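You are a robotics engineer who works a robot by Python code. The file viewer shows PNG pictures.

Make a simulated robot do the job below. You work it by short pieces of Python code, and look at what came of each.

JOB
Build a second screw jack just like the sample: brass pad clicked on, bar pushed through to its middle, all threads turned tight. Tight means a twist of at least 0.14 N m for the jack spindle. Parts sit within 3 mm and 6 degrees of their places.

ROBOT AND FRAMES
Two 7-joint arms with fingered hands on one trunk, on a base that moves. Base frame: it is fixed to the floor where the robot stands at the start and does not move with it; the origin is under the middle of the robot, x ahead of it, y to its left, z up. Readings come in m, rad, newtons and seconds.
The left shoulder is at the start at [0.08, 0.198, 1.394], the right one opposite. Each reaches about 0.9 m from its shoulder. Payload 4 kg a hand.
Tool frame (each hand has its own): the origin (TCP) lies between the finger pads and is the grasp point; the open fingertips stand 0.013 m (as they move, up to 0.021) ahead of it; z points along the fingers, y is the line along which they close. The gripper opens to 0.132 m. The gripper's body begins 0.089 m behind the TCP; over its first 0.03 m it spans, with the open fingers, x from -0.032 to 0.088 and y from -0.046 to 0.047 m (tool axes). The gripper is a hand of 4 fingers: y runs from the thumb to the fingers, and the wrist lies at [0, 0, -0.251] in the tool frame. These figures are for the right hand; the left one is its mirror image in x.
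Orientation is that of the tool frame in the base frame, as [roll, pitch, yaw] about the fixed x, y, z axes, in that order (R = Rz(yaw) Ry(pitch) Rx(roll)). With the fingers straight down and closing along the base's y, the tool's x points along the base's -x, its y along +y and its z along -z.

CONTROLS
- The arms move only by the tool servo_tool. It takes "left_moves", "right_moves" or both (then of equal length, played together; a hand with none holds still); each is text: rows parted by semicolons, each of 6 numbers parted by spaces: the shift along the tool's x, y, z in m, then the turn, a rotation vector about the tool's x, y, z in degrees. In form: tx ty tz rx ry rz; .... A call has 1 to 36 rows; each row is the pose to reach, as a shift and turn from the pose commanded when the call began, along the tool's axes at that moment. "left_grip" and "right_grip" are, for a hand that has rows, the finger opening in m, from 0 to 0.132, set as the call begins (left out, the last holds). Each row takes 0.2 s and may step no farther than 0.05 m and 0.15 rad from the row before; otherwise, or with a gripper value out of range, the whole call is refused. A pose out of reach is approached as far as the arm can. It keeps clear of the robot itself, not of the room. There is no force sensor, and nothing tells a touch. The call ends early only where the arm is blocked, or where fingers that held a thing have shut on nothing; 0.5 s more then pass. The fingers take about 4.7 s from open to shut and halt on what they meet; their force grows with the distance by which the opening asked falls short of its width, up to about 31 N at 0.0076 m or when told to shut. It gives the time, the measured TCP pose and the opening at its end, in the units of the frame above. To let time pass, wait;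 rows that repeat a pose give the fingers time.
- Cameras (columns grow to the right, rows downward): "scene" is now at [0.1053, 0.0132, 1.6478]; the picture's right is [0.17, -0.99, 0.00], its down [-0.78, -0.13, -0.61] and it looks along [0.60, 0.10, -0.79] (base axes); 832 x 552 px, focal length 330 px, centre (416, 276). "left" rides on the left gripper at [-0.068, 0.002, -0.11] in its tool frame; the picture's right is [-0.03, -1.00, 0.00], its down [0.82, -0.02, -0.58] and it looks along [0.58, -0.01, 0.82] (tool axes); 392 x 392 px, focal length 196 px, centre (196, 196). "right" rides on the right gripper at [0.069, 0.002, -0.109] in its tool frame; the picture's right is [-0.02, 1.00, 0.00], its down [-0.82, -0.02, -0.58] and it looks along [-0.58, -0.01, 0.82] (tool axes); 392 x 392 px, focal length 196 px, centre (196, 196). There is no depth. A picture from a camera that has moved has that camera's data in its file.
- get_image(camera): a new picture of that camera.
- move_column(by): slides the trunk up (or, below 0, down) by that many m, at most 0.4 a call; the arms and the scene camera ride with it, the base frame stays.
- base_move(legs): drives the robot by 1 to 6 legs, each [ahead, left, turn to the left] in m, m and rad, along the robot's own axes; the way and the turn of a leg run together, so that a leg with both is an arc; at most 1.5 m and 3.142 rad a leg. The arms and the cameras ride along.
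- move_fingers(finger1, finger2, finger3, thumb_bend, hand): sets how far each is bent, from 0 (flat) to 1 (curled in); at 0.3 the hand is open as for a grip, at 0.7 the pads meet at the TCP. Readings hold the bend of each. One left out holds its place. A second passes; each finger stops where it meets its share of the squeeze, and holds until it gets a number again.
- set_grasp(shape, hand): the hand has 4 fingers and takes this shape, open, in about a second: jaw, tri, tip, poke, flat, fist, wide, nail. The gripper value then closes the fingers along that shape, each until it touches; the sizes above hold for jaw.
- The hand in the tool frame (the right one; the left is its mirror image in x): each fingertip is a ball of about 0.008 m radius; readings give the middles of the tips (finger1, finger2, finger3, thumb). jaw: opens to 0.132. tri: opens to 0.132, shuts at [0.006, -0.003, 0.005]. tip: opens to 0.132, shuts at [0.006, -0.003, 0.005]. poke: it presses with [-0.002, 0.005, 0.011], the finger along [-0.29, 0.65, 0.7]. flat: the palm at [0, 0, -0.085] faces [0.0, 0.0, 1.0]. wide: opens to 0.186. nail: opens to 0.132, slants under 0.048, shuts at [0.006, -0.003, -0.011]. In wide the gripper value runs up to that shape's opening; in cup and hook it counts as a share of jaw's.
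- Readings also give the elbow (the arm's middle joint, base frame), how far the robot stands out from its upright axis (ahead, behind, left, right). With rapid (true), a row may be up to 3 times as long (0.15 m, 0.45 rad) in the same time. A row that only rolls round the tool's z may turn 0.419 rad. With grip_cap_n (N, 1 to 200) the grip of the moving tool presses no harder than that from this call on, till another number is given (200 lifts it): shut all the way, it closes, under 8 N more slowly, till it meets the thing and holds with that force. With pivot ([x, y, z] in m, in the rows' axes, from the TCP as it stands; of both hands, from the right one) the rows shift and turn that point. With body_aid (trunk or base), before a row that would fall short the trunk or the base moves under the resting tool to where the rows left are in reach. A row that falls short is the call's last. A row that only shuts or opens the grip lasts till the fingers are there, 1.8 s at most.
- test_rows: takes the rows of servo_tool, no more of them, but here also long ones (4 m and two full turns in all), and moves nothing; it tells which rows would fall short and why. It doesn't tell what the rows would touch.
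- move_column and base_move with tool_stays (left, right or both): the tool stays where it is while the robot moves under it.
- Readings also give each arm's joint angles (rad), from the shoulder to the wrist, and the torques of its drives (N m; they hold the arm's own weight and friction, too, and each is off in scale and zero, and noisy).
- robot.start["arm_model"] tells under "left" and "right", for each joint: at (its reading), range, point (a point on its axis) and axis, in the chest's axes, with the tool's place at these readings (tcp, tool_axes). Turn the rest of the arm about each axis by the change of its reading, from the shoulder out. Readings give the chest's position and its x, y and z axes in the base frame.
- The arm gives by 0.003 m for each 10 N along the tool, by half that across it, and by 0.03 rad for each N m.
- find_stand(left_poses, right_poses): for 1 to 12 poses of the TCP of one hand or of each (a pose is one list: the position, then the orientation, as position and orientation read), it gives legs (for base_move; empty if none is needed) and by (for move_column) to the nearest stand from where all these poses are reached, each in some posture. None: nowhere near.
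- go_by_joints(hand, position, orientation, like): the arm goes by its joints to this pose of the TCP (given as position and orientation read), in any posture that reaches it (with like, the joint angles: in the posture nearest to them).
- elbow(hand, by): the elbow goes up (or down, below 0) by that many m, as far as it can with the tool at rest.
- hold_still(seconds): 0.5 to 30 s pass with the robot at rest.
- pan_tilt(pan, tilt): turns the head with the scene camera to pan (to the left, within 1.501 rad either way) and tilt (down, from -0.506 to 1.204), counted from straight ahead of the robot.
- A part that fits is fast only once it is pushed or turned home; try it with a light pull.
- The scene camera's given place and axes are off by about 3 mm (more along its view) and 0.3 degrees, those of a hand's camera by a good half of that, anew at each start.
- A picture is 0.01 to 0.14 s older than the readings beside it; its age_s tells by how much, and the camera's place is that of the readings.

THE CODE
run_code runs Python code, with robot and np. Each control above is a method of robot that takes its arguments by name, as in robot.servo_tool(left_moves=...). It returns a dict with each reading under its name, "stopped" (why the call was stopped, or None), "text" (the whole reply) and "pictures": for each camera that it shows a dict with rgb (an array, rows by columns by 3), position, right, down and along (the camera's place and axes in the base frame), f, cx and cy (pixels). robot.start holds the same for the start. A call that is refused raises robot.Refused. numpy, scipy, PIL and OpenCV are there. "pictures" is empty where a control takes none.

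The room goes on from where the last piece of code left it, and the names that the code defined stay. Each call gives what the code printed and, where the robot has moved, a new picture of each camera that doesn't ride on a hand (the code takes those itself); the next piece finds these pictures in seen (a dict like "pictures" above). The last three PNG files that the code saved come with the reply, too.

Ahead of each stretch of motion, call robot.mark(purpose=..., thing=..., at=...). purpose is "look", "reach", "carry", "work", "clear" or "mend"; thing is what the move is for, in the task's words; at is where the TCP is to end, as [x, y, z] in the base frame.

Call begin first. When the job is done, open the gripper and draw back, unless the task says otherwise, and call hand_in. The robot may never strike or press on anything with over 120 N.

Request:
begin()

```text
The code runs in /workdir/runs/start0.
t: 0.0
left_position: [0.3705, 0.2708, 0.9874]
left_orientation: [-3.141, -0.002, 3.14]
left_width: 0.1319
left_shape: jaw
left_bend: [0.3, 0.3, 0.3, 0.3]
left_fingertips: [[-0.018, 0.0735, 0.0054], [0.0182, 0.0747, 0.0057], [0.0184, -0.0743, 0.0048], [-0.0169, -0.0741, 0.0053]]
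left_joint angles: [0.253, -0.693, 1.215, 1.501, 1.965, 2.731, -3.0]
left_joint torques: [-0.33, 5.16, 10.04, 5.43, 0.06, -0.06, -0.1]
left_elbow: [0.0878, 0.1987, 1.1379]
right_position: [0.383, -0.0699, 0.987]
right_orientation: [3.141, 0.0, 3.141]
right_width: 0.1319
right_shape: jaw
right_bend: [0.3, 0.3, 0.3, 0.3]
right_fingertips: [[0.0181, 0.0742, 0.0052], [-0.0174, 0.0741, 0.0051], [-0.0185, -0.0746, 0.0063], [0.0185, -0.074, 0.0056]]
right_joint angles: [-0.401, -0.67, 1.367, 1.262, 1.03, -2.56, -0.138]
right_joint torques: [0.85, 4.81, 11.93, 6.16, -0.01, 0.06, -0.09]
right_elbow: [0.1071, -0.186, 1.1569]
trunk travel left (down, up): [-0.804, 0.036]
robot x, y, heading: [-0.003, 0.0018, -0.005]
stands out: [0.465, 0.275, 0.356, 0.311]
chest position: [0.0013, -0.0005, 1.394]
chest axes: [[1.0, 0.0, -0.0011], [0.0, 1.0, -0.0003], [0.0011, 0.0003, 1.0]]
head pan, tilt: [0.169, 0.916]
at 0 s; pictures: scene
```

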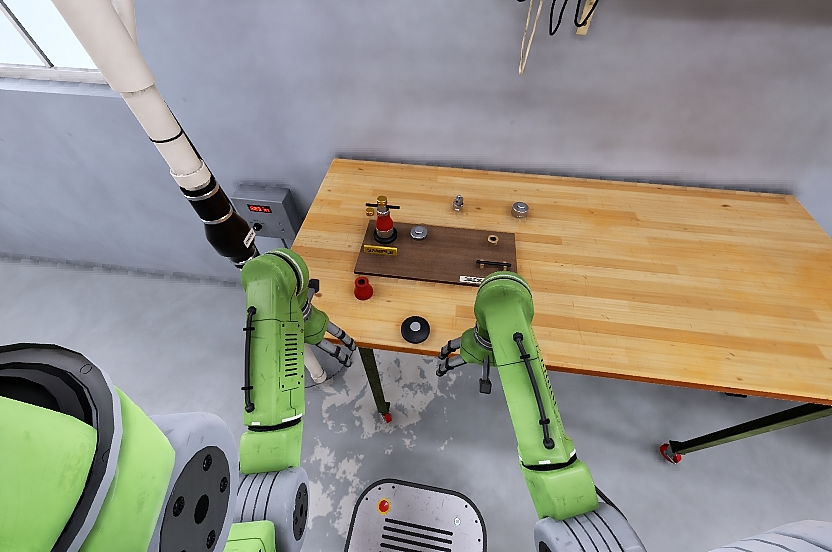

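```python
from PIL import Image
import cv2, json
print(robot.start.keys())
print(robot.start['text'])
print(robot.start['arm_model'])
def pic(c):
    r=robot.get_image(camera=c)
    return r['pictures'][c]
p=pic('scene'); print({k:v for k,v in p.items() if k!='rgb'})
P0=p
def crop(p,x0,y0,x1,y1,s,name):
    im=Image.fromarray(p['rgb']).crop((x0,y0,x1,y1)).resize((int((x1-x0)*s),int((y1-y0)*s)),Image.BICUBIC); im.save(name)
crop(p,330,170,560,360,5,'a.png')
L0=pic('left');R0=pic('right')
crop(L0,0,0,392,392,2,'l.png');crop(R0,0,0,392,392,2,'r.png')
```

```text
dict_keys(['stopped', 'text', 't', 'left_position', 'left_orientation', 'left_width', 'left_shape', 'left_bend', 'left_fingertips', 'left_joint angles', 'left_joint torques', 'left_elbow', 'right_position', 'right_orientation', 'right_width', 'right_shape', 'right_bend', 'right_fingertips', 'right_joint angles', 'right_joint torques', 'right_elbow', 'trunk travel left (down, up)', 'robot x, y, heading', 'stands out', 'chest position', 'chest axes', 'head pan, tilt', 'pictures', 'arm_model'])
t: 0.0
left_position: [0.3705, 0.2708, 0.9874]
left_orientation: [-3.141, -0.002, 3.14]
left_width: 0.1319
left_shape: jaw
left_bend: [0.3, 0.3, 0.3, 0.3]
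left_fingertips: [[-0.018, 0.0735, 0.0054], [0.0182, 0.0747, 0.0057], [0.0184, -0.0743, 0.0048], [-0.0169, -0.0741, 0.0053]]
left_joint angles: [0.253, -0.693, 1.215, 1.501, 1.965, 2.731, -3.0]
left_joint torques: [-0.33, 5.16, 10.04, 5.43, 0.06, -0.06, -0.1]
left_elbow: [0.0878, 0.1987, 1.1379]
right_position: [0.383, -0.0699, 0.987]
right_orientation: [3.141, 0.0, 3.141]
right_width: 0.1319
right_shape: jaw
right_bend: [0.3, 0.3, 0.3, 0.3]
right_fingertips: [[0.0181, 0.0742, 0.0052], [-0.0174, 0.0741, 0.0051], [-0.0185, -0.0746, 0.0063], [0.0185, -0.074, 0.0056]]
right_joint angles: [-0.401, -0.67, 1.367, 1.262, 1.03, -2.56, -0.138]
right_joint torques: [0.85, 4.81, 11.93, 6.16, -0.01, 0.06, -0.09]
right_elbow: [0.1071, -0.186, 1.1569]
trunk travel left (down, up): [-0.804, 0.036]
robot x, y, heading: [-0.003, 0.0018, -0.005]
stands out: [0.465, 0.275, 0.356, 0.311]
chest position: [0.0013, -0.0005, 1.394]
chest axes: [[1.0, 0.0, -0.0011], [0.0, 1.0, -0.0003], [0.0011, 0.0003, 1.0]]
head pan, tilt: [0.169, 0.916]
{'left': {'at': [0.2522, -0.69202, 1.21562, 1.50029, 1.96507, 2.73127, -2.99952], 'range': [[-1.8675, 1.8675], [-1.15192, 2.16421], [-0.45379, 1.65806], [0.03491, 2.56563], [-2.86234, 2.86234], [-2.86234, 2.86234], [-3.00197, 3.00197]], 'point': [[0.0784, 0.197, 0.1003], [0.0785, 0.1971, 0.0003], [-0.0251, 0.1704, -0.1291], [0.0865, 0.1991, -0.2564], [0.1868, 0.225, -0.246], [0.3673, 0.2715, -0.155], [0.3674, 0.2716, -0.225]], 'axis': [[-0.0011, -0.0003, 1.0], [0.2496, -0.9684, 0.0], [0.2496, -0.9684, 0.0], [0.2496, -0.9684, 0.0], [-0.8703, -0.2243, -0.4385], [-0.8578, 0.1224, 0.4992], [-0.0012, -0.0004, 1.0]], 'slides': [False, False, False, False, False, False, False], 'tcp': [0.3676, 0.2716, -0.4064], 'tool_axes': [[-1.0, 0.0, -0.0012], [0.0, 1.0, 0.0004],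 [0.0012, 0.0004, -1.0]]}, 'right': {'at': [-0.4016, -0.67003, 1.36677, 1.26135, 1.03062, -2.56022, -0.13875], 'range': [[-1.8675, 1.8675], [-1.15192, 2.16421], [-0.45379, 1.65806], [0.03491, 2.56563], [-2.86234, 2.86234], [-2.86234, 2.86234], [-3.00197, 3.00197]], 'point': [[0.0784, -0.198, 0.1002], [0.0785, -0.198, 0.0002], [-0.0173, -0.2387, -0.1316], [0.1074, -0.1857, -0.2371], [0.2031, -0.1451, -0.2335], [0.3799, -0.07, -0.1549], [0.3801, -0.07, -0.2249]], 'axis': [[0.0011, 0.0003, -1.0], [0.3909, -0.9205, 0.0001], [0.3909, -0.9205, 0.0001], [0.3909, -0.9205, 0.0001], [0.8519, 0.3618, 0.3787], [0.859, -0.1192, -0.4978], [0.0027, -0.0002, -1.0]], 'slides': [False, False, False, False, False, False, False], 'tcp': [0.3806, -0.0701, -0.4063], 'tool_axes': [[-1.0, -0.0007, -0.0027], [-0.0007, 1.0, -0.0002], [0.0027, -0.0002, -1.0]]}}
{'position': array([0.1053, 0.0132, 1.6478]), 'right': array([ 1.692e-01, -9.856e-01,  1.000e-04]), 'down': array([-0.783 , -0.1345, -0.6073]), 'along': array([ 0.5985,  0.1026, -0.7945]), 'f': 330.1, 'cx': 416.0, 'cy': 276.0, 'age_s': 0.026}
at 0 s; pictures: a.png, l.png, r.png
```

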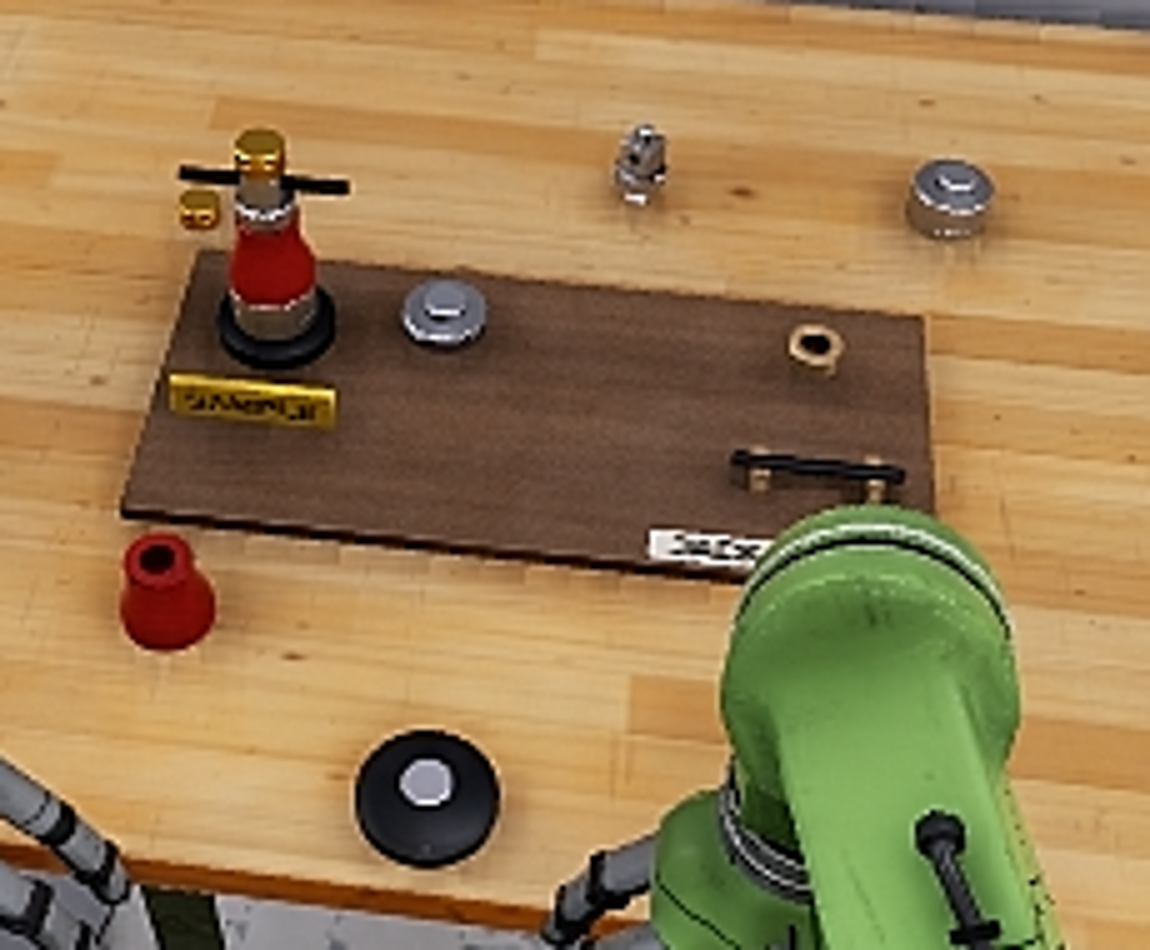

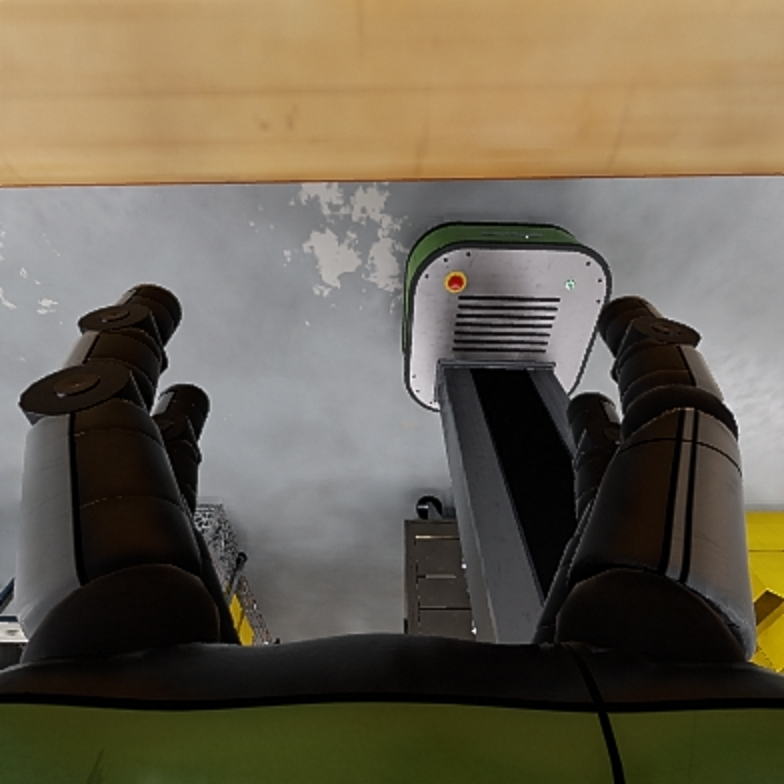

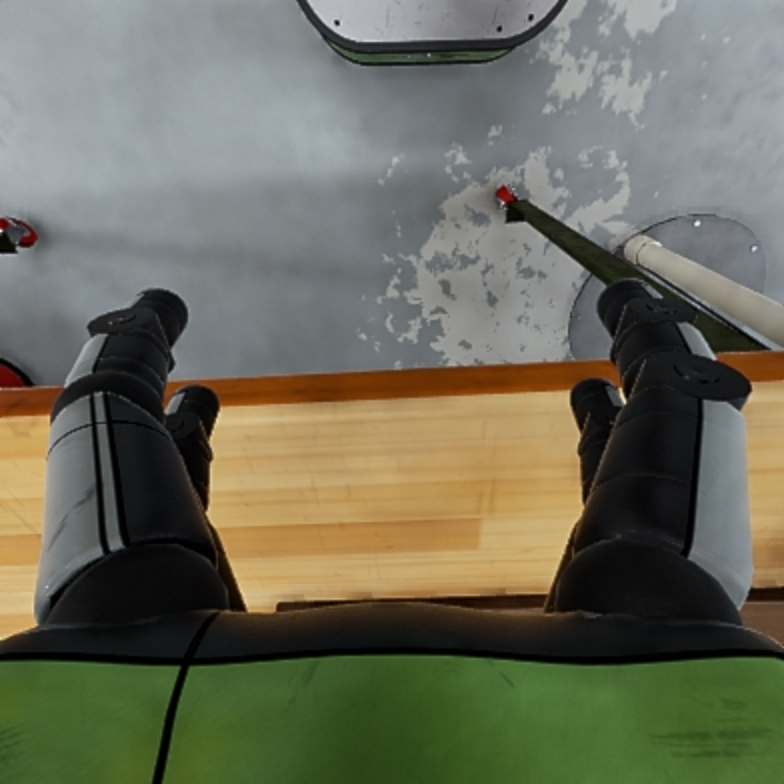

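```python
def crop(p,x0,y0,x1,y1,s,name=None,m=Image.LANCZOS):
    im=Image.fromarray(p['rgb']).crop((x0,y0,x1,y1)).resize((int((x1-x0)*s),int((y1-y0)*s)),m)
    if name: im.save(name)
    return im
crop(P0,355,185,445,265,12,'a.png')
crop(P0,440,185,540,290,10,'b.png')
def ray(p,u,v):
    d=p['along']+p['right']*(u-p['cx'])/p['f']+p['down']*(v-p['cy'])/p['f']
    return np.array(p['position']),d/np.linalg.norm(d)
def onz(p,u,v,z):
    o,d=ray(p,u,v); return o+d*(z-o[2])/d[2]
def proj(p,X):
    X=np.array(X)-p['position']; z=X@p['along']
    return np.stack([p['cx']+p['f']*(X@p['right'])/z,p['cy']+p['f']*(X@p['down'])/z],-1)
for z in [0.7,0.75,0.8,0.85,0.9]:
    print(z,'scene edge',onz(P0,365,343,z).round(3),onz(P0,600,371,z).round(3),'L',onz(L0,0,92,z).round(3),onz(L0,391,87,z).round(3),'R',onz(R0,5,208,z).round(3),onz(R0,388,189,z).round(3))
```

```text
0.7 scene edge [0.532 0.248 0.7  ] [ 0.562 -0.462  0.7  ] L [0.378 0.623 0.7  ] [ 0.403 -0.077  0.7  ] R [ 0.622 -0.572  0.7  ] [0.587 0.39  0.7  ]
0.75 scene edge [0.51  0.236 0.75 ] [ 0.538 -0.437  0.75 ] L [0.385 0.578 0.75 ] [ 0.408 -0.033  0.75 ] R [ 0.583 -0.509  0.75 ] [0.553 0.332 0.75 ]
0.8 scene edge [0.487 0.223 0.8  ] [ 0.514 -0.411  0.8  ] L [0.393 0.534 0.8  ] [0.412 0.011 0.8  ] R [ 0.544 -0.445  0.8  ] [0.518 0.275 0.8  ]
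0.85 scene edge [0.465 0.211 0.85 ] [ 0.49  -0.386  0.85 ] L [0.401 0.49  0.85 ] [0.416 0.055 0.85 ] R [ 0.506 -0.381  0.85 ] [0.484 0.217 0.85 ]
0.9 scene edge [0.442 0.199 0.9  ] [ 0.466 -0.361  0.9  ] L [0.408 0.445 0.9  ] [0.421 0.099 0.9  ] R [ 0.467 -0.318  0.9  ] [0.45  0.159 0.9  ]
at 0 s; pictures: a.png, b.png
```

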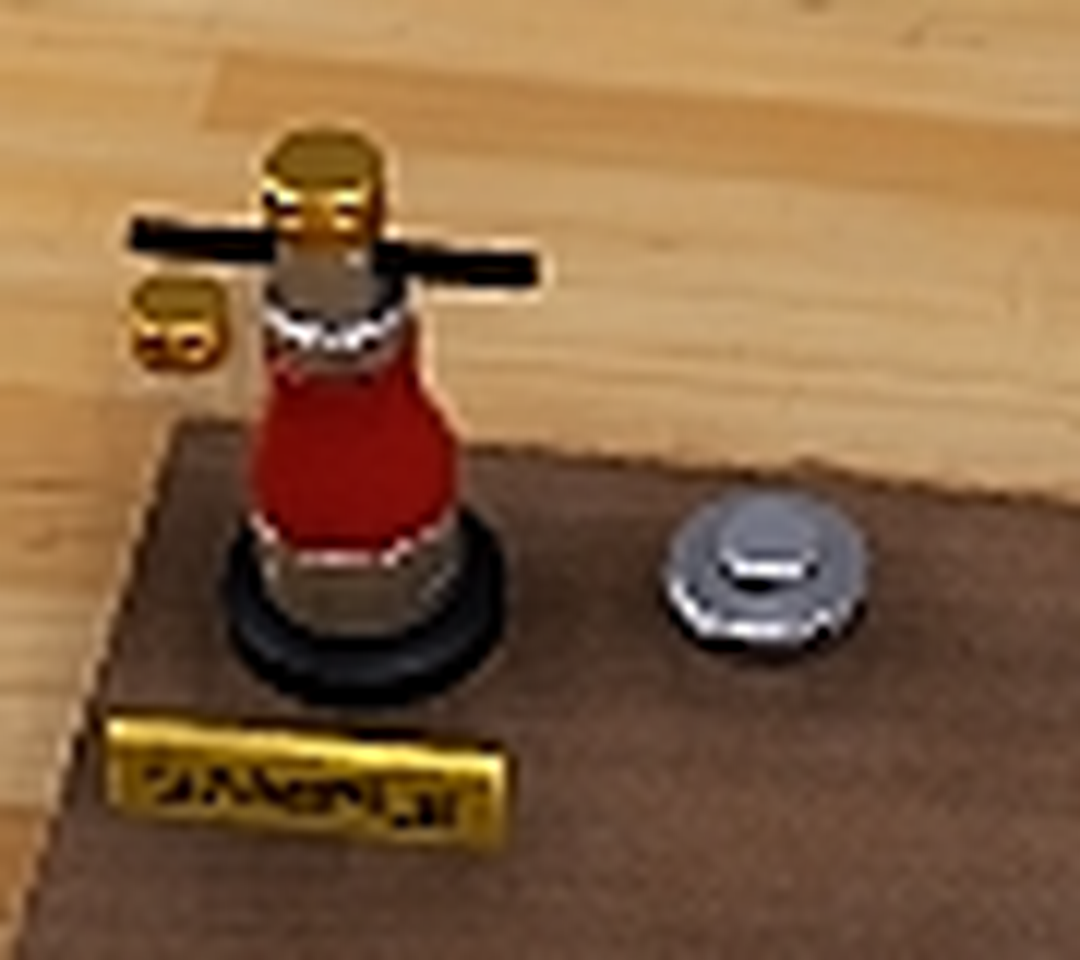

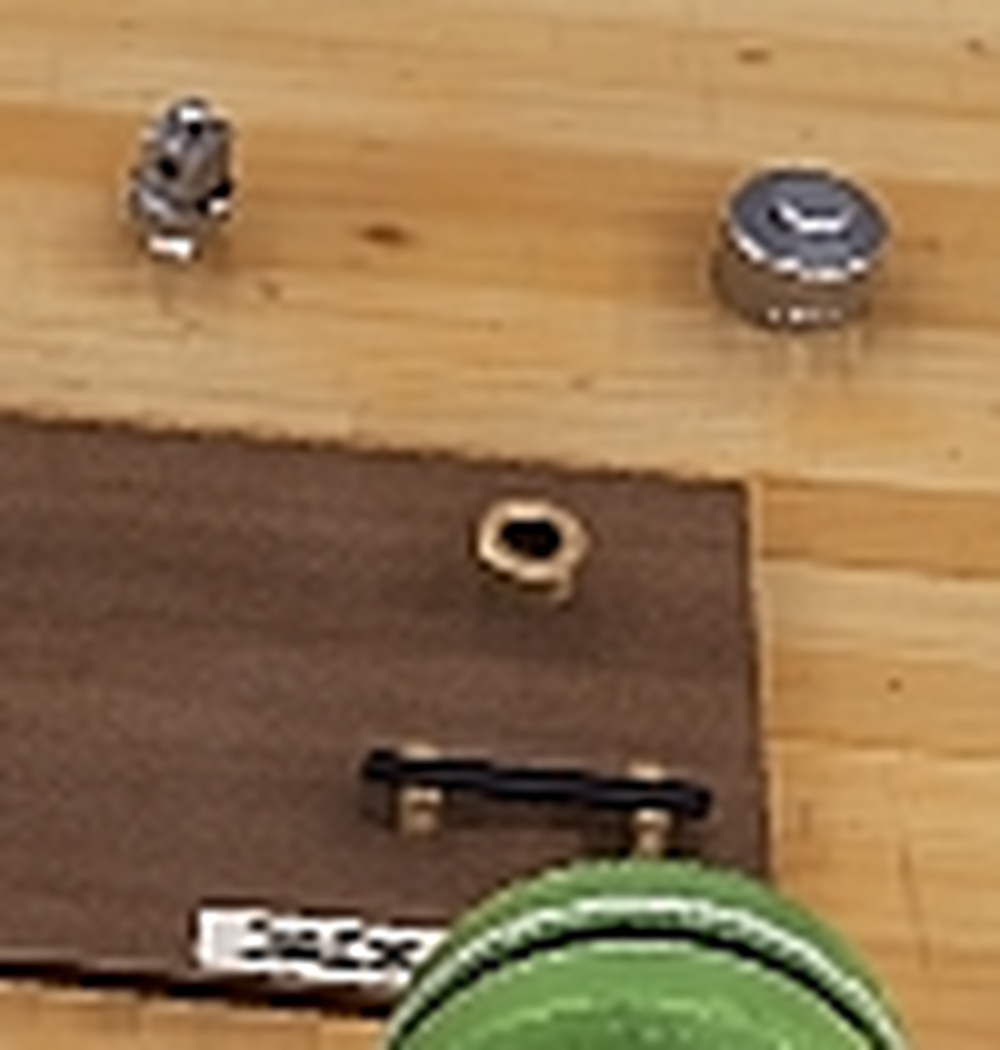

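```python
for z in [0.92,0.93,0.94,0.95]:
    def xat(a,b,y=0.15): return a[0]+(b[0]-a[0])*(y-a[1])/(b[1]-a[1])
    print(z,xat(onz(P0,365,343,z),onz(P0,600,371,z)),xat(onz(L0,0,92,z),onz(L0,391,87,z)),xat(onz(R0,5,208,z),onz(R0,388,189,z)))
ZT=0.94
for n,(u,v),h in [('foot',(415.5,329.5),0.01),('cone base',(363.5,291),0),('pad',(369.8,213),0),('sample',(385.5,235),0.015),('thin',(419,232.5),0.02),('spindle',(457,209.5),0),('thick',(519.5,212),0),('ring',(493,239),0.03),('barL',(476,261.5),0.03),('barR',(511,265),0.03),('board nl',(354,272),0.01),('board fl',(369.5,220),0.01),('board fr',(515,233),0.01)]:
    X=onz(P0,u,v,ZT+h); print(n,X.round(3),'mm/px',round(((X-P0['position'])@P0['along'])/330*1000,2))
crop(P0,340,265,450,355,10,'a.png')
```

```text
0.92 0.43501106968324144 0.421450754399731 0.4356484714177474
0.93 0.43040089619727995 0.42265117878657865 0.42837801988453916
0.94 0.42579072271131846 0.4238516031734263 0.42110756835133095
0.95 0.42118054922535697 0.4250520275602739 0.4138371168181227
foot [0.474 0.078 0.95 ] mm/px 2.37
cone base [0.567 0.231 0.94 ] mm/px 2.61
pad [0.861 0.291 0.94 ] mm/px 3.16
sample [0.761 0.216 0.955] mm/px 2.92
thin [0.782 0.12  0.96 ] mm/px 2.92
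spindle [0.924 0.021 0.94 ] mm/px 3.19
thick [ 0.946 -0.175  0.94 ] mm/px 3.17
ring [ 0.782 -0.092  0.97 ] mm/px 2.83
barL [ 0.691 -0.049  0.97 ] mm/px 2.67
barR [ 0.695 -0.141  0.97 ] mm/px 2.65
board nl [0.616 0.27  0.95 ] mm/px 2.69
board fl [0.819 0.28  0.95 ] mm/px 3.06
board fr [ 0.838 -0.158  0.95 ] mm/px 2.96
at 0 s; pictures: a.png
```

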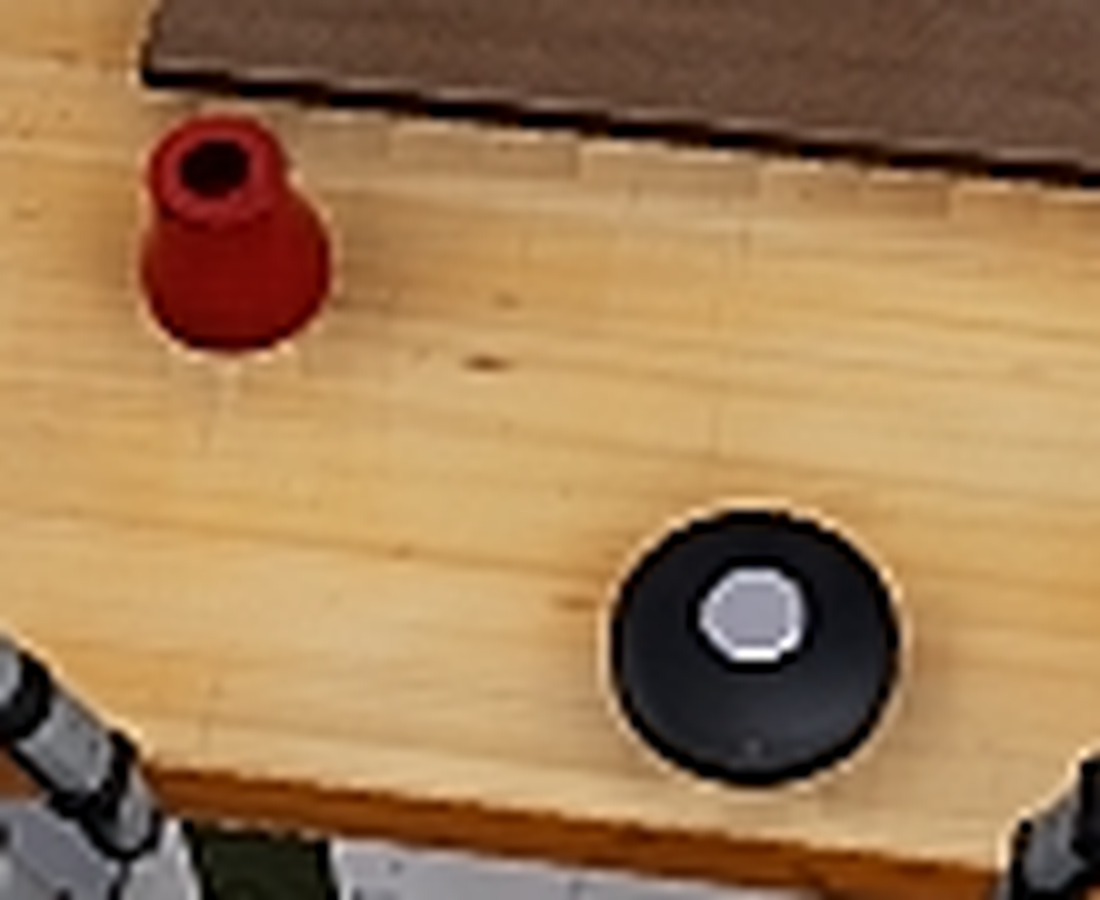

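```python
from scipy.spatial.transform import Rotation as Rot, Slerp
from scipy.optimize import least_squares
np.set_printoptions(precision=4,suppress=True,linewidth=160)
AM=robot.start['arm_model']
def fk(h,q,allp=False):
    m=AM[h]; R=np.eye(3); t=np.zeros(3); pts=[]
    for i in range(7):
        a=np.array(m['axis'][i]); a=a/np.linalg.norm(a); p=np.array(m['point'][i])
        pts.append(R@p+t)
        Ri=Rot.from_rotvec(a*(q[i]-m['at'][i])).as_matrix()
        t=R@(p-Ri@p)+t; R=R@Ri
    T=R@np.array(m['tcp'])+t; A=R@np.array(m['tool_axes']).T
    return (T,A,pts) if allp else (T,A)
def ik(h,pos,Rm,chest,q0=None,n=6,margin=0.03):
    m=AM[h]; lo=np.array(m['range'])[:,0]+margin; hi=np.array(m['range'])[:,1]-margin
    def res(q):
        T,A=fk(h,q); return np.r_[(T+chest-pos),0.3*Rot.from_matrix(A@Rm.T).as_rotvec()]
    best=None; rng=np.random.default_rng(0)
    for k in range(n):
        s=np.clip(np.array(q0 if q0 is not None else m['at']),lo+1e-3,hi-1e-3) if k==0 else lo+(hi-lo)*rng.random(7)
        r=least_squares(res,s,bounds=(lo,hi),max_nfev=60)
        e=np.linalg.norm(r.fun)
        if best is None or e<best[0]: best=(e,r.x)
        if e<3e-4: break
    return best
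def Rdown(yaw_deg):  # yaw of tool x in base
    return Rot.from_euler('xyz',[np.pi,0,np.radians(yaw_deg)]).as_matrix()
ZT=0.937
S=onz(P0,385.5,235,ZT+0.018); print(S)
for n,(u,v) in [('padtop',(381.9,198.3)),('bar',(382.7,206)),('collar',(383,210.5))]:
    o,d=ray(P0,u,v); s=((S-o)[:2]@d[:2])/(d[:2]@d[:2]); print(n,o+s*d)
chest=np.array([0,0,1.42])
for z in [0.96,1.0,1.04,1.08,1.12,1.16]:
    out=[]
    for r in np.arange(0.24,0.66,0.04):
        e,q=ik('right',np.array([0.0785+r,-0.198,z]),Rdown(180),chest,n=2)
        out.append('%.2f:%s'%(r,'ok' if e<1e-3 else '--'))
    print(z,' '.join(out))
```

```text
[0.7606 0.2159 0.955 ]
padtop [0.7607 0.2154 1.0898]
bar [0.7607 0.2154 1.0641]
collar [0.7606 0.2158 1.0485]
0.96 0.24:ok 0.28:-- 0.32:ok 0.36:ok 0.40:ok 0.44:ok 0.48:ok 0.52:ok 0.56:ok 0.60:ok 0.64:--
1.0 0.24:ok 0.28:ok 0.32:ok 0.36:ok 0.40:ok 0.44:ok 0.48:ok 0.52:ok 0.56:ok 0.60:ok 0.64:--
1.04 0.24:ok 0.28:ok 0.32:ok 0.36:ok 0.40:ok 0.44:ok 0.48:ok 0.52:ok 0.56:ok 0.60:ok 0.64:--
1.08 0.24:-- 0.28:-- 0.32:-- 0.36:ok 0.40:ok 0.44:ok 0.48:-- 0.52:ok 0.56:ok 0.60:ok 0.64:--
1.12 0.24:-- 0.28:-- 0.32:-- 0.36:-- 0.40:-- 0.44:ok 0.48:ok 0.52:ok 0.56:ok 0.60:ok 0.64:ok
1.16 0.24:-- 0.28:-- 0.32:-- 0.36:-- 0.40:-- 0.44:-- 0.48:ok 0.52:ok 0.56:ok 0.60:-- 0.64:ok
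at 0 s; pictures: none, as the robot has not moved
```

```python
print('caster',onz(P0,387,419,0.02),'legtop',onz(P0,366,350,0.7),'other arm base',onz(P0,345,365,0.01),onz(P0,320,388,0.01),'right caster',onz(P0,670,455,0.02))
def tri(obs):
    A=np.zeros((3,3));b=np.zeros(3)
    for p,u,v in obs:
        o,d=ray(p,u,v);M=np.eye(3)-np.outer(d,d);A+=M;b+=M@o
    X=np.linalg.solve(A,b)
    return X,[np.round(proj(p,X)-[u,v],2) for p,u,v in obs]
print('estop',tri([(P0,384.5,506.5),(L0,228,141.5)]))
print('caster',tri([(P0,387,417),(R0,253,97)]))
zb=0.27
print([onz(P0,u,v,zb) for u,v in [(380,479),(450,488),(352,520),(484,530)]])
def Rm_of(r,h): return Rot.from_euler('xyz',r[h+'_orientation']).as_matrix()
def Rax(z,xhint):
    z=np.array(z,float);z/=np.linalg.norm(z);x=np.array(xhint,float);x-=z*(x@z);x/=np.linalg.norm(x)
    return np.c_[x,np.cross(z,x),z]
def track(h,q,poses,chest,n=6):
    T,A=fk(h,q);T=T+chest
    for P,Rm in poses:
        sl=Slerp([0,1],Rot.from_matrix([A,Rm]));w=0
        for s in np.linspace(0,1,n+1)[1:]:
            e,q=ik(h,T+(np.array(P)-T)*s,sl(s).as_matrix(),chest,q,n=1,margin=0.0);w=max(w,e)
        print(h,np.array(P),'worst %.4f'%w,q.round(2));T,A=np.array(P),Rm
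    return q
q=np.array(AM['left']['at'])
q=track('left',q,[((0.567,0.231,1.06),Rdown(225)),((0.567,0.231,0.98),Rdown(225)),((0.5,0.231,1.08),Rdown(225))],np.array([0,0,1.394]))
def hold(az,el): 
    a,e=np.radians([az,el]); return Rax([np.cos(a)*np.cos(e),np.sin(a)*np.cos(e),-np.sin(e)],[0,0,-1])
ch=np.array([0.28,0.03,1.41])
q=track('left',q,[((0.74,0.03,1.07),Rdown(225)),((0.74,0.03,1.03),Rdown(225))],ch)
for az in [-30,-50,-70]:
    track('left',q,[((0.70,0.08,1.07),hold(az,50)),((0.74,0.03,1.0),hold(az,20))],ch)
```

```text
caster [0.4815 0.2147 0.02  ] legtop [0.51  0.239 0.7  ] other arm base [0.7052 0.4889 0.01  ] [0.5696 0.5756 0.01  ] right caster [ 0.5458 -1.0424  0.02  ]
estop (array([0.1461, 0.1275, 0.2784]), [array([ 0.39, -0.17]), array([-0.26,  0.17])])
caster (array([0.4888, 0.2157, 0.0085]), [array([0.34, 1.01]), array([0.4 , 0.86])])
[array([0.2215, 0.1635, 0.27  ]), array([ 0.2368, -0.086 ,  0.27  ]), array([0.0908, 0.2285, 0.27  ]), array([ 0.139 , -0.2095,  0.27  ])]
left [0.567 0.231 1.06 ] worst 0.0061 [ 0.07  0.21  0.98  0.88  1.85  2.86 -2.15]
left [0.567 0.231 0.98 ] worst 0.0038 [ 0.07  0.24  0.63  1.08  2.11  2.56 -1.88]
left [0.5   0.231 1.08 ] worst 0.0017 [ 0.08 -0.21  1.49  0.78  1.85  2.86 -2.16]
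left [0.74 0.03 1.07] worst 0.0010 [-0.48 -0.15  1.31  0.9   1.85  2.86 -1.6 ]
left [0.74 0.03 1.03] worst 0.0015 [-0.48 -0.08  1.02  1.12  1.86  2.85 -1.59]
left [0.7  0.08 1.07] worst 0.0075 [-0.35 -0.65  0.74  2.12  2.64  1.86 -2.29]
left [0.74 0.03 1.  ] worst 0.0187 [-0.54 -0.34 -0.21  2.23  2.86  0.53 -1.57]
left [0.7  0.08 1.07] worst 0.0098 [-0.14 -0.55  0.72  2.06  2.86  2.07 -2.82]
left [0.74 0.03 1.  ] worst 0.1001 [-0.64 -0.36 -0.21  2.25  2.86  0.55 -1.66]
left [0.7  0.08 1.07] worst 0.0609 [-0.21 -0.56  0.87  1.9   2.86  2.14 -3.  ]
left [0.74 0.03 1.  ] worst 0.1739 [-0.25  0.15 -0.21  2.4   2.86  2.22 -3.  ]
at 0 s; pictures: none, as the robot has not moved
```

```python
from scipy.interpolate import CubicSpline, PchipInterpolator
ST=dict(robot.start)
def upd(r):
    ST.update({k:v for k,v in r.items() if k not in('pictures',)}); return r
def pose(h): return np.array(ST[h+'_position']),Rm_of(ST,h)
def show(hs=('left','right')):
    print('t',ST['t'],'stopped',ST['stopped'],'chest',ST['chest position'])
    for h in ([hs] if isinstance(hs,str) else hs):
        print(h,ST[h+'_position'],np.degrees(ST[h+'_orientation']).round(1),'w',ST[h+'_width'],'q',ST[h+'_joint angles'],'\n   tq',ST[h+'_joint torques'],'el',ST[h+'_elbow'],'\n   tips',ST[h+'_fingertips'],ST[h+'_bend'])
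def dense(h,wps,blend=0.35):
    P=[pose(h)[0]]+[np.array(w[0],float) for w in wps]; Rs=[pose(h)[1]]
    for w in wps: Rs.append(w[1] if w[1] is not None else Rs[-1])
    L=[max(np.linalg.norm(P[i+1]-P[i]),Rot.from_matrix(Rs[i+1]@Rs[i].T).magnitude()/3,1e-5) for i in range(len(wps))]
    s=np.r_[0,np.cumsum(L)]
    return s[-1],PchipInterpolator(s/s[-1],np.array(P)),Slerp(s/s[-1],Rot.from_matrix(Rs))
def mkrows(h,d,n):
    P,R=pose(h); rows=[]
    for k in range(1,n+1):
        u=k/n; u=min(1,0.5*u+0.5*(3*u*u-2*u**3))
        rows.append(np.r_[R.T@(d[1](u)-P),np.degrees(Rot.from_matrix(R.T@d[2](u).as_matrix()).as_rotvec())])
    return np.array(rows)
def okrows(rows,step=0.048):
    a=np.vstack([np.zeros(6),rows]); r=Rot.from_rotvec(np.radians(a[:,3:]))
    return np.linalg.norm(np.diff(a[:,:3],axis=0),axis=1).max()<=step and (r[1:]*r[:-1].inv()).magnitude().max()<=0.145
def txt(rows): return '; '.join(' '.join('%.5f'%v for v in r) for r in rows)
def move(left=None,right=None,lg=None,rg=None,step=0.04,nmin=2,test=False,**kw):
    D={h:dense(h,w) for h,w in (('left',left),('right',right)) if w}
    for n in range(nmin,37):
        RR={h:mkrows(h,d,n) for h,d in D.items()}
        if all(okrows(r,step) for r in RR.values()): break
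    a={h+'_moves':txt(r) for h,r in RR.items()}
    if test:
        r=robot.test_rows(**a); print(n,'rows:',r['text'][:900]); return r
    if lg is not None:a['left_grip']=lg
    if rg is not None:a['right_grip']=rg
    r=upd(robot.servo_tool(**a,**kw)); print(n,'rows'); show(list(D)); return r
print('column',onz(L0,220,181,0.28),onz(L0,278,181,0.28))
Lw=[((0.43,0.26,1.035),Rdown(195)),((0.565,0.231,1.045),Rdown(225))]
Rw=[((0.41,-0.02,1.015),Rdown(190)),((0.474,0.078,1.015),Rdown(210))]
move(left=Lw,right=Rw,test=True)
```

```text
column [-0.0492  0.142   0.28  ] [-0.0423 -0.1392  0.28  ]
7 rows: every row is in reach
left fingertips at the last pose, as now bent (base frame): [[0.524, 0.297, 1.04], [0.498, 0.272, 1.04], [0.603, 0.167, 1.04], [0.628, 0.193, 1.04]]
right fingertips at the last pose, as now bent (base frame): [[0.42, 0.133, 1.01], [0.451, 0.151, 1.01], [0.525, 0.023, 1.011], [0.494, 0.005, 1.011]]
at 0 s; pictures: scene
```

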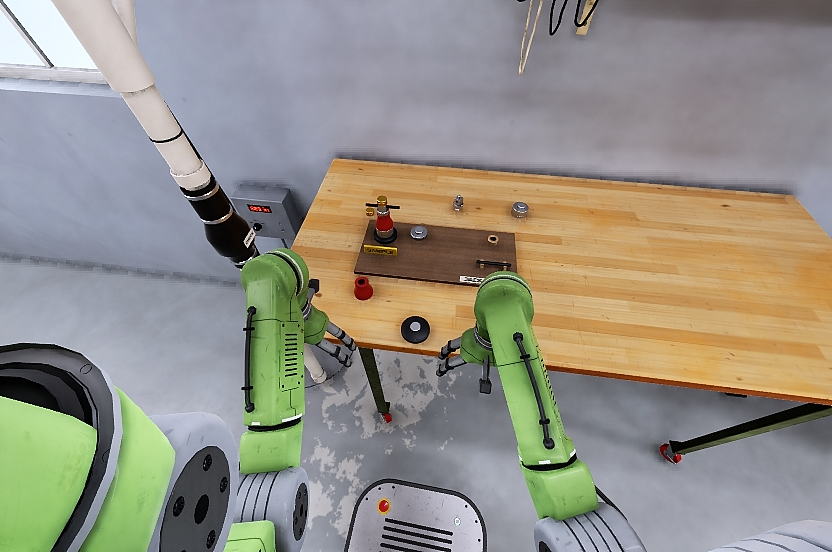

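```python
robot.mark(purpose='reach',thing='jack foot (right hand) and red jack body (left hand)',at=[0.474,0.078,0.96])
r=move(left=Lw,right=Rw,lg=0.075,rg=0.10)
print(r['text'])
L1=pic('left');R1=pic('right')
crop(L1,0,0,392,392,2.5,'l.png');crop(R1,0,0,392,392,2.5,'r.png')
```

```text
7 rows
t 3.0 stopped None chest [0.0031, 0.0012, 1.3941]
left [0.5624, 0.2323, 1.0436] [-179.9    0.3 -134.9] w 0.0737 q [0.068, 0.171, 0.922, 0.974, 1.845, 2.857, -2.145] 
   tq [-0.35, 14.54, 11.87, 5.09, -0.03, -0.17, -0.05] el [0.2757, 0.2125, 1.183] 
   tips [[-0.0182, 0.0456, 0.0048], [0.0185, 0.045, 0.0044], [0.0184, -0.0447, 0.0054], [-0.0185, -0.0452, 0.0048]] [0.47, 0.47, 0.47, 0.48]
right [0.4724, 0.0779, 1.0138] [-179.7    0.1 -150.1] w 0.0978 q [-0.616, 0.054, 1.115, 0.761, 0.976, -2.494, -0.497] 
   tq [0.6, 13.82, 13.07, 5.72, -0.09, 0.13, -0.16] el [0.224, -0.0935, 1.1932] 
   tips [[0.0182, 0.0582, 0.0055], [-0.0183, 0.0582, 0.0045], [-0.0178, -0.0579, 0.0062], [0.0179, -0.0581, 0.0052]] [0.4, 0.4, 0.4, 0.41]
t: 3.0
left_position: [0.5624, 0.2323, 1.0436]
left_orientation: [-3.14, 0.006, -2.355]
left_width: 0.0737
left_shape: jaw
left_bend: [0.47, 0.47, 0.47, 0.48]
left_fingertips: [[-0.0182, 0.0456, 0.0048], [0.0185, 0.045, 0.0044], [0.0184, -0.0447, 0.0054], [-0.0185, -0.0452, 0.0048]]
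left_joint angles: [0.068, 0.171, 0.922, 0.974, 1.845, 2.857, -2.145]
left_joint torques: [-0.35, 14.54, 11.87, 5.09, -0.03, -0.17, -0.05]
left_elbow: [0.2757, 0.2125, 1.183]
right_position: [0.4724, 0.0779, 1.0138]
right_orientation: [-3.137, 0.002, -2.62]
right_width: 0.0978
right_shape: jaw
right_bend: [0.4, 0.4, 0.4, 0.41]
right_fingertips: [[0.0182, 0.0582, 0.0055], [-0.0183, 0.0582, 0.0045], [-0.0178, -0.0579, 0.0062], [0.0179, -0.0581, 0.0052]]
right_joint angles: [-0.616, 0.054, 1.115, 0.761, 0.976, -2.494, -0.497]
right_joint torques: [0.6, 13.82, 13.07, 5.72, -0.09, 0.13, -0.16]
right_elbow: [0.224, -0.0935, 1.1932]
left joints allow a turn about the tool's z of: [1.222, -5.061]
right joints allow a turn about the tool's z of: [3.665, -2.793]
trunk travel left (down, up): [-0.804, 0.036]
robot x, y, heading: [-0.003, 0.0018, -0.005]
stands out: [0.635, 0.275, 0.308, 0.291]
chest position: [0.0031, 0.0012, 1.3941]
chest axes: [[1.0, 0.0, -0.0023], [0.0, 1.0, -0.0008], [0.0023, 0.0008, 1.0]]
head pan, tilt: [0.169, 0.916]
at 3 s; pictures: scene, l.png, r.png
```

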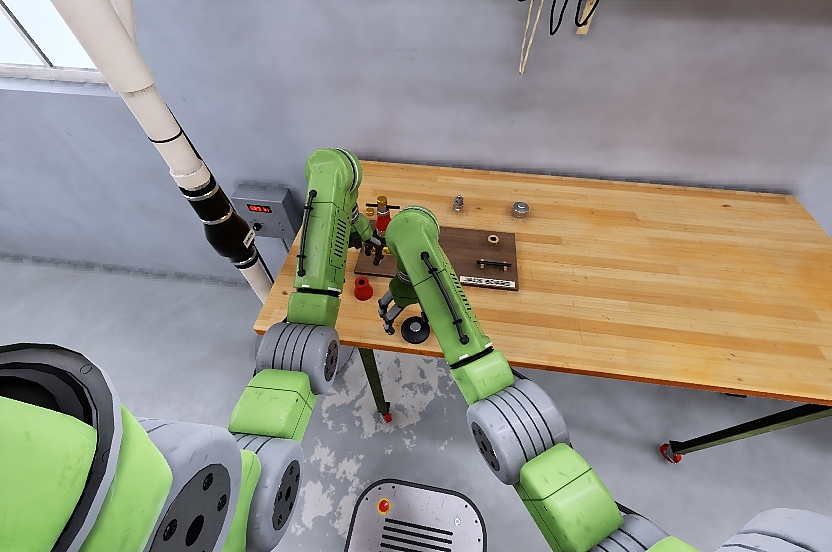

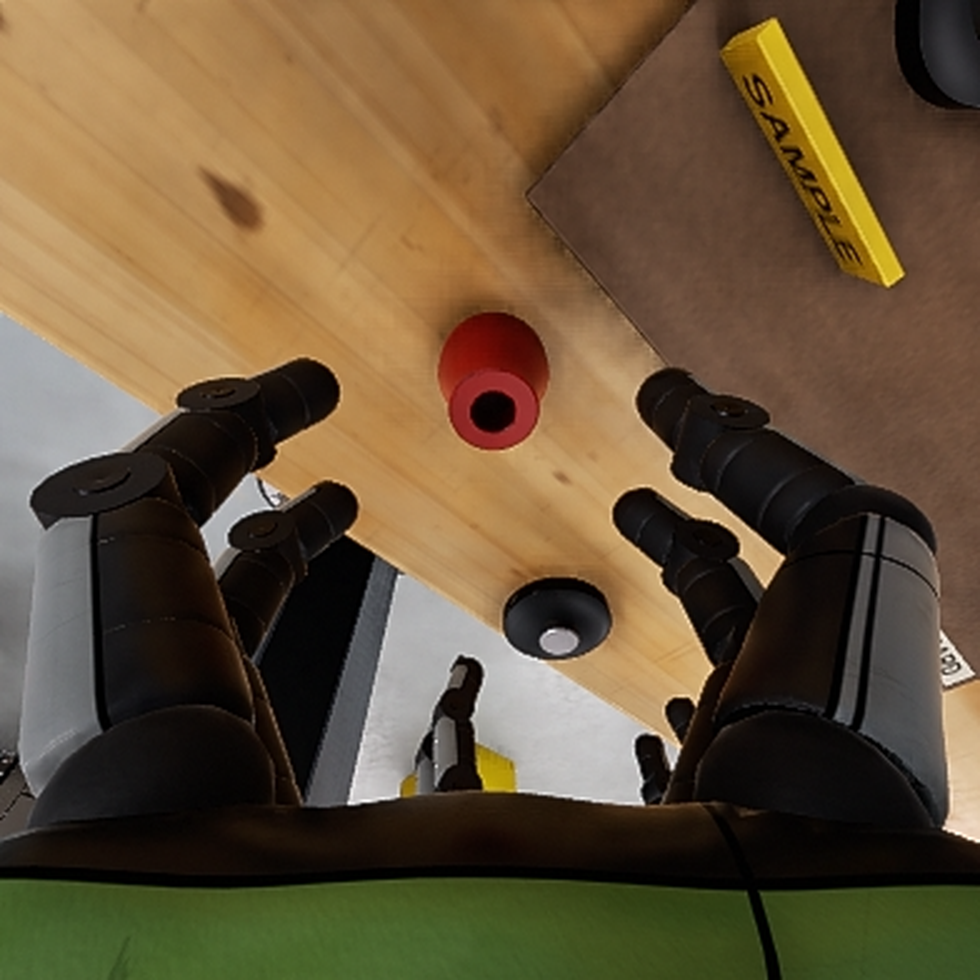

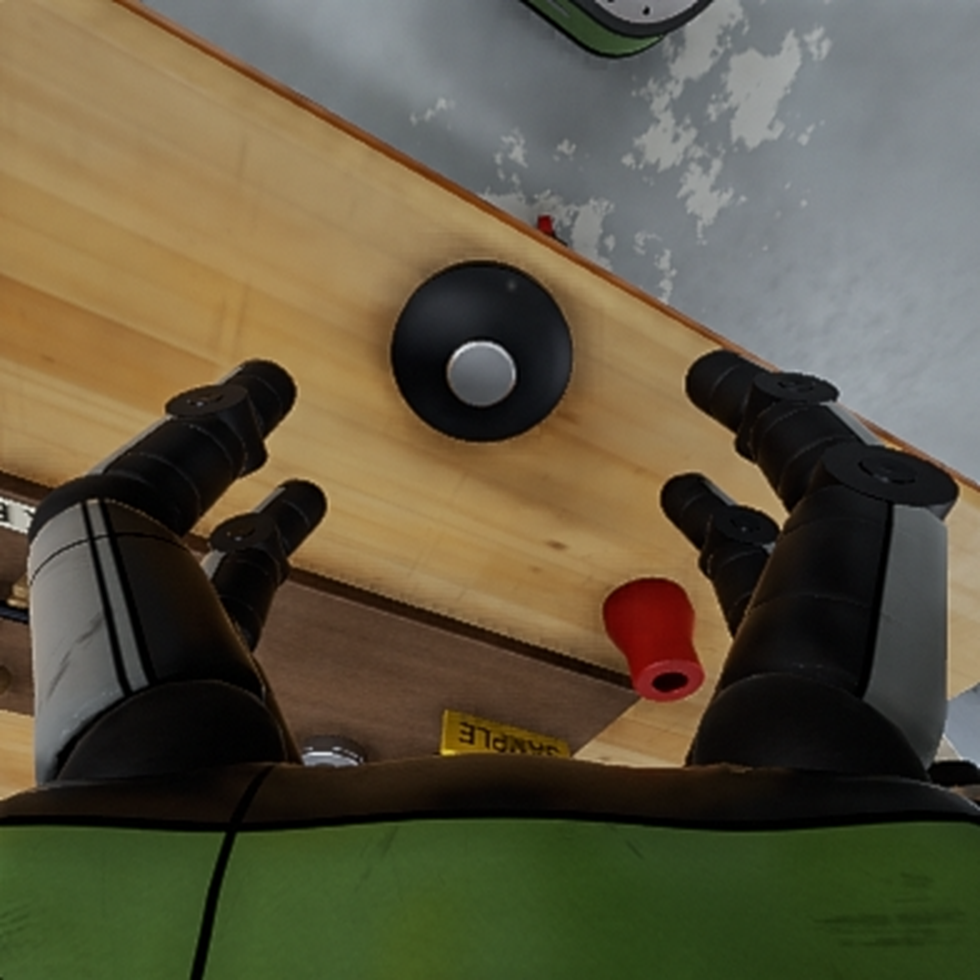

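```python
from PIL import ImageDraw
P1=seen['scene']
print('stud',tri([(L1,558.5/2.5,641/2.5),(R1,481.5/2.5,374/2.5)]), tri([(L1,558.5/2.5,641/2.5),(R1,481.5/2.5,374/2.5),(P0,415.2,326.3)]))
print('cone top',tri([(L1,493.5/2.5,410.5/2.5),(R1,671/2.5,681/2.5)]),tri([(L1,493.5/2.5,410.5/2.5),(R1,671/2.5,681/2.5),(P0,361.5,281.8)]))
print('knot',tri([(L1,562/2.5,479/2.5),(R1,556/2.5,545/2.5)]),tri([(L1,562/2.5,479/2.5),(R1,556/2.5,545/2.5),(P0,388.5,301.2)]))
print('board corner',tri([(L1,526/2.5,194/2.5),(P0,354.2,271.6)]))
def circ(c,r,n=72,ax=None):
    t=np.linspace(0,2*np.pi,n,endpoint=False); X=np.c_[r*np.cos(t),r*np.sin(t),0*t]
    if ax is not None: X=X@Rax(ax,[1,0.1,0.2]).T
    return np.array(c)+X
def view(p,c,half,s,circles=(),pts=()):
    if len(c)==3: c=proj(p,c)
    x0,y0=int(c[0]-half),int(c[1]-half)
    im=crop(p,x0,y0,x0+2*half,y0+2*half,s,m=Image.BICUBIC); d=ImageDraw.Draw(im)
    for cc in circles:
        for u,v in (proj(p,circ(cc[0],cc[1],48,cc[2] if len(cc)>2 else None))-[x0,y0])*s: d.ellipse([u-1,v-1,u+1,v+1],fill=(0,255,0))
    for X in pts:
        u,v=((proj(p,X) if len(X)==3 else np.array(X))-[x0,y0])*s; d.ellipse([u-1.5,v-1.5,u+1.5,v+1.5],fill=(0,255,255))
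    d.text((3,3),'%d,%d x%g'%(x0,y0,s),fill=(0,0,255))
    return im
def tile(ims,name):
    W=sum(i.width for i in ims);H=max(i.height for i in ims);o=Image.new('RGB',(W,H));x=0
    for i in ims:o.paste(i,(x,0));x+=i.width
    o.save(name)
def gam(p,g=0.6):
    q=dict(p);q['rgb']=(255*(p['rgb']/255.)**g).astype(np.uint8);return q
tile([view(gam(L1),(223,247),30,10),view(gam(R1),(193,140),43,7)],'a.png')
tile([view(gam(L1),(197,152),33,9),view(gam(R1),(262,255),33,9)],'b.png')
crop(P1,445,230,530,300,10,'c.png')
```

```text
stud (array([0.4702, 0.0744, 0.9639]), [array([ 0.14, -0.02]), array([ 0.22, -0.11])]) (array([0.4714, 0.0762, 0.9657]), [array([0.16, 0.06]), array([1.39, 2.86]), array([0.72, 0.93])])
cone top (array([0.5536, 0.2201, 0.9871]), [array([ 0.59, -0.07]), array([ 0.48, -0.09])]) (array([0.5559, 0.2233, 0.99  ]), [array([ 0.06, -2.61]), array([2.02, 3.87]), array([1.4 , 1.67])])
knot (array([0.5384, 0.1517, 0.9428]), [array([ 0.51, -0.01]), array([ 0.5, -0.2])]) (array([0.54  , 0.1546, 0.9455]), [array([ 0.33, -0.98]), array([2.05, 3.07]), array([1.37, 1.4 ])])
board corner (array([0.6068, 0.2632, 0.9653]), [array([-1.1 , -0.36]), array([ 0.36, -0.1 ])])
at 3 s; pictures: a.png, b.png, c.png
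```

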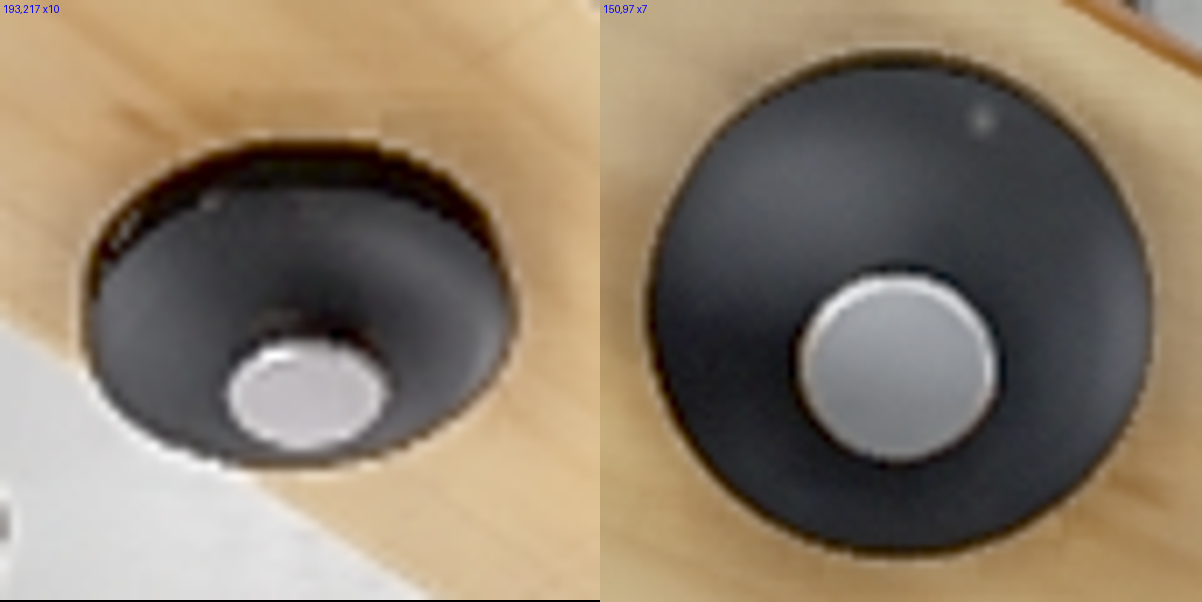

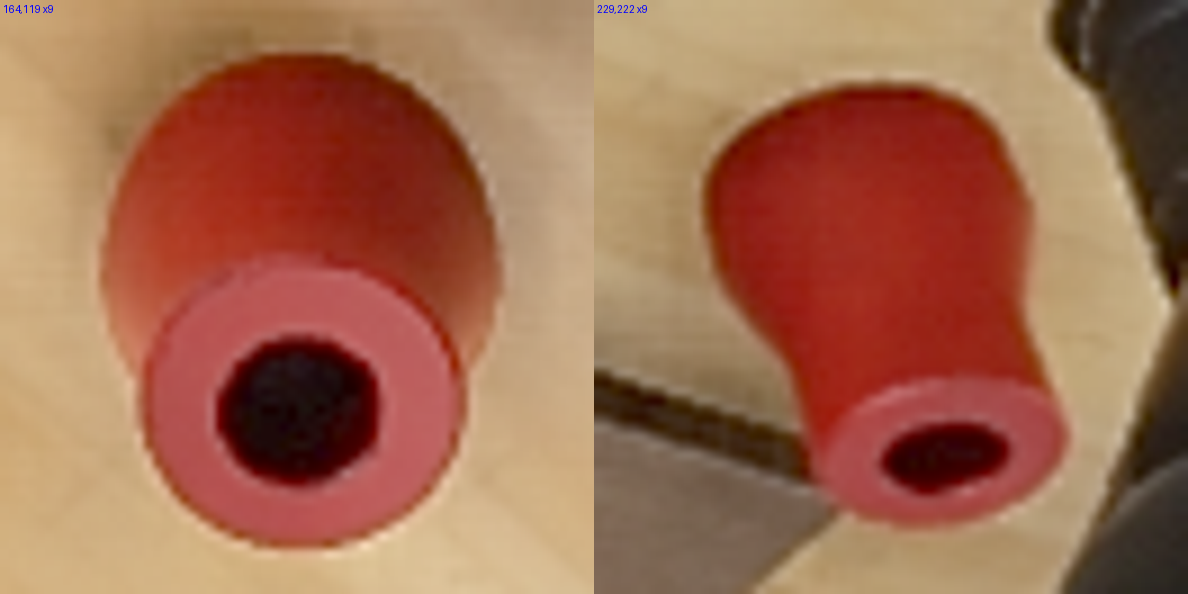

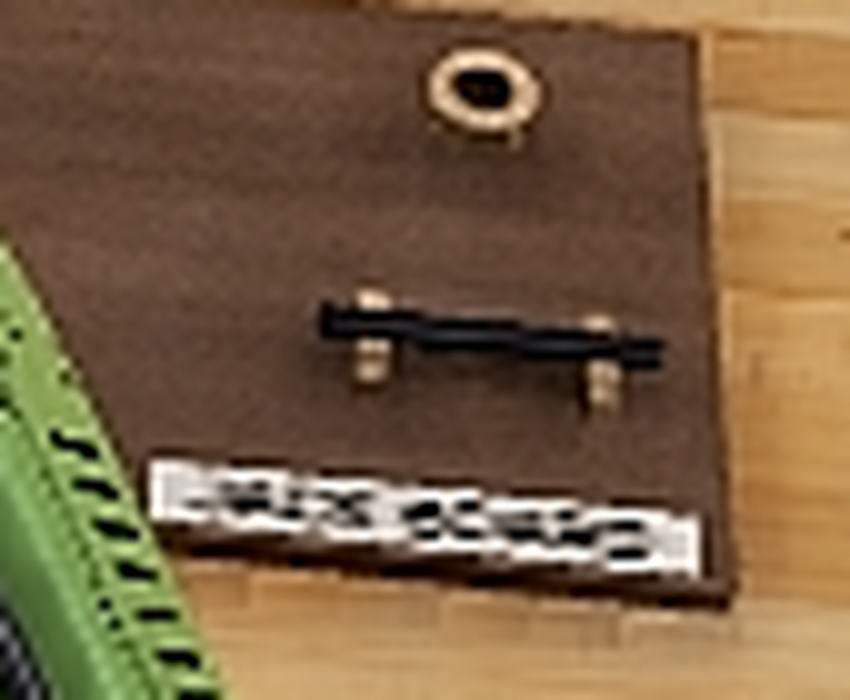

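```python
def tipsW(h,S=None):
    S=S or ST; P,R=np.array(S[h+'_position']),Rm_of(S,h); return P+np.array(S[h+'_fingertips'])@R.T
S1=dict(ST)
def tipviews(p,h,S,nom=None):
    out=[]
    T=tipsW(h,S) if nom is None else np.array(S[h+'_position'])+np.array(nom)@Rm_of(S,h).T
    for X in T: out.append(view(gam(p,0.5),X,22,7,[(X,0.008,X-p['position'])],[X]))
    return out
def nomt(y,z=0.0052): return [[.018,y,z],[-.018,y,z],[-.018,-y,z],[.018,-y,z]]
tile(tipviews(L1,'left',S1,nomt(0.0451)),'a.png');tile(tipviews(R1,'right',S1,nomt(0.0581)),'b.png')
for h,p in (('left',L1),('right',R1)):
    P,R=pose(h);print(h,R.T@(p['position']-P),R.T@p['right'],R.T@p['down'],R.T@p['along'],p['f'])
F=np.array([0.4702,0.0744,0]);C=np.array([0.5536,0.2201,0]);Z=lambda z:np.array([0,0,z])
cf=[(F+Z(0.9428),0.034),(F+Z(0.9528),0.034),(F+Z(0.9639),0.012)]
cc=[(C+Z(0.9428),0.024),(C+Z(0.9871),0.016),(C+Z(0.9871),0.008)]
tile([view(gam(L1),(223,247),30,5,cf),view(gam(R1),(193,140),43,4,cf),view(gam(L1),(197,152),33,5,cc),view(gam(R1),(262,255),33,5,cc)],'c.png')
```

```text
left [-0.0658  0.0014 -0.1095] [-0.0265 -0.9996  0.0022] [ 0.816  -0.0229 -0.5776] [ 0.5773 -0.0136  0.8165] 195.9
right [ 0.0681  0.0027 -0.1099] [-0.0275  0.9996 -0.0007] [-0.8158 -0.0229 -0.5779] [-0.5776 -0.0153  0.8161] 195.9
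at 3 s; pictures: a.png, b.png, c.png
```

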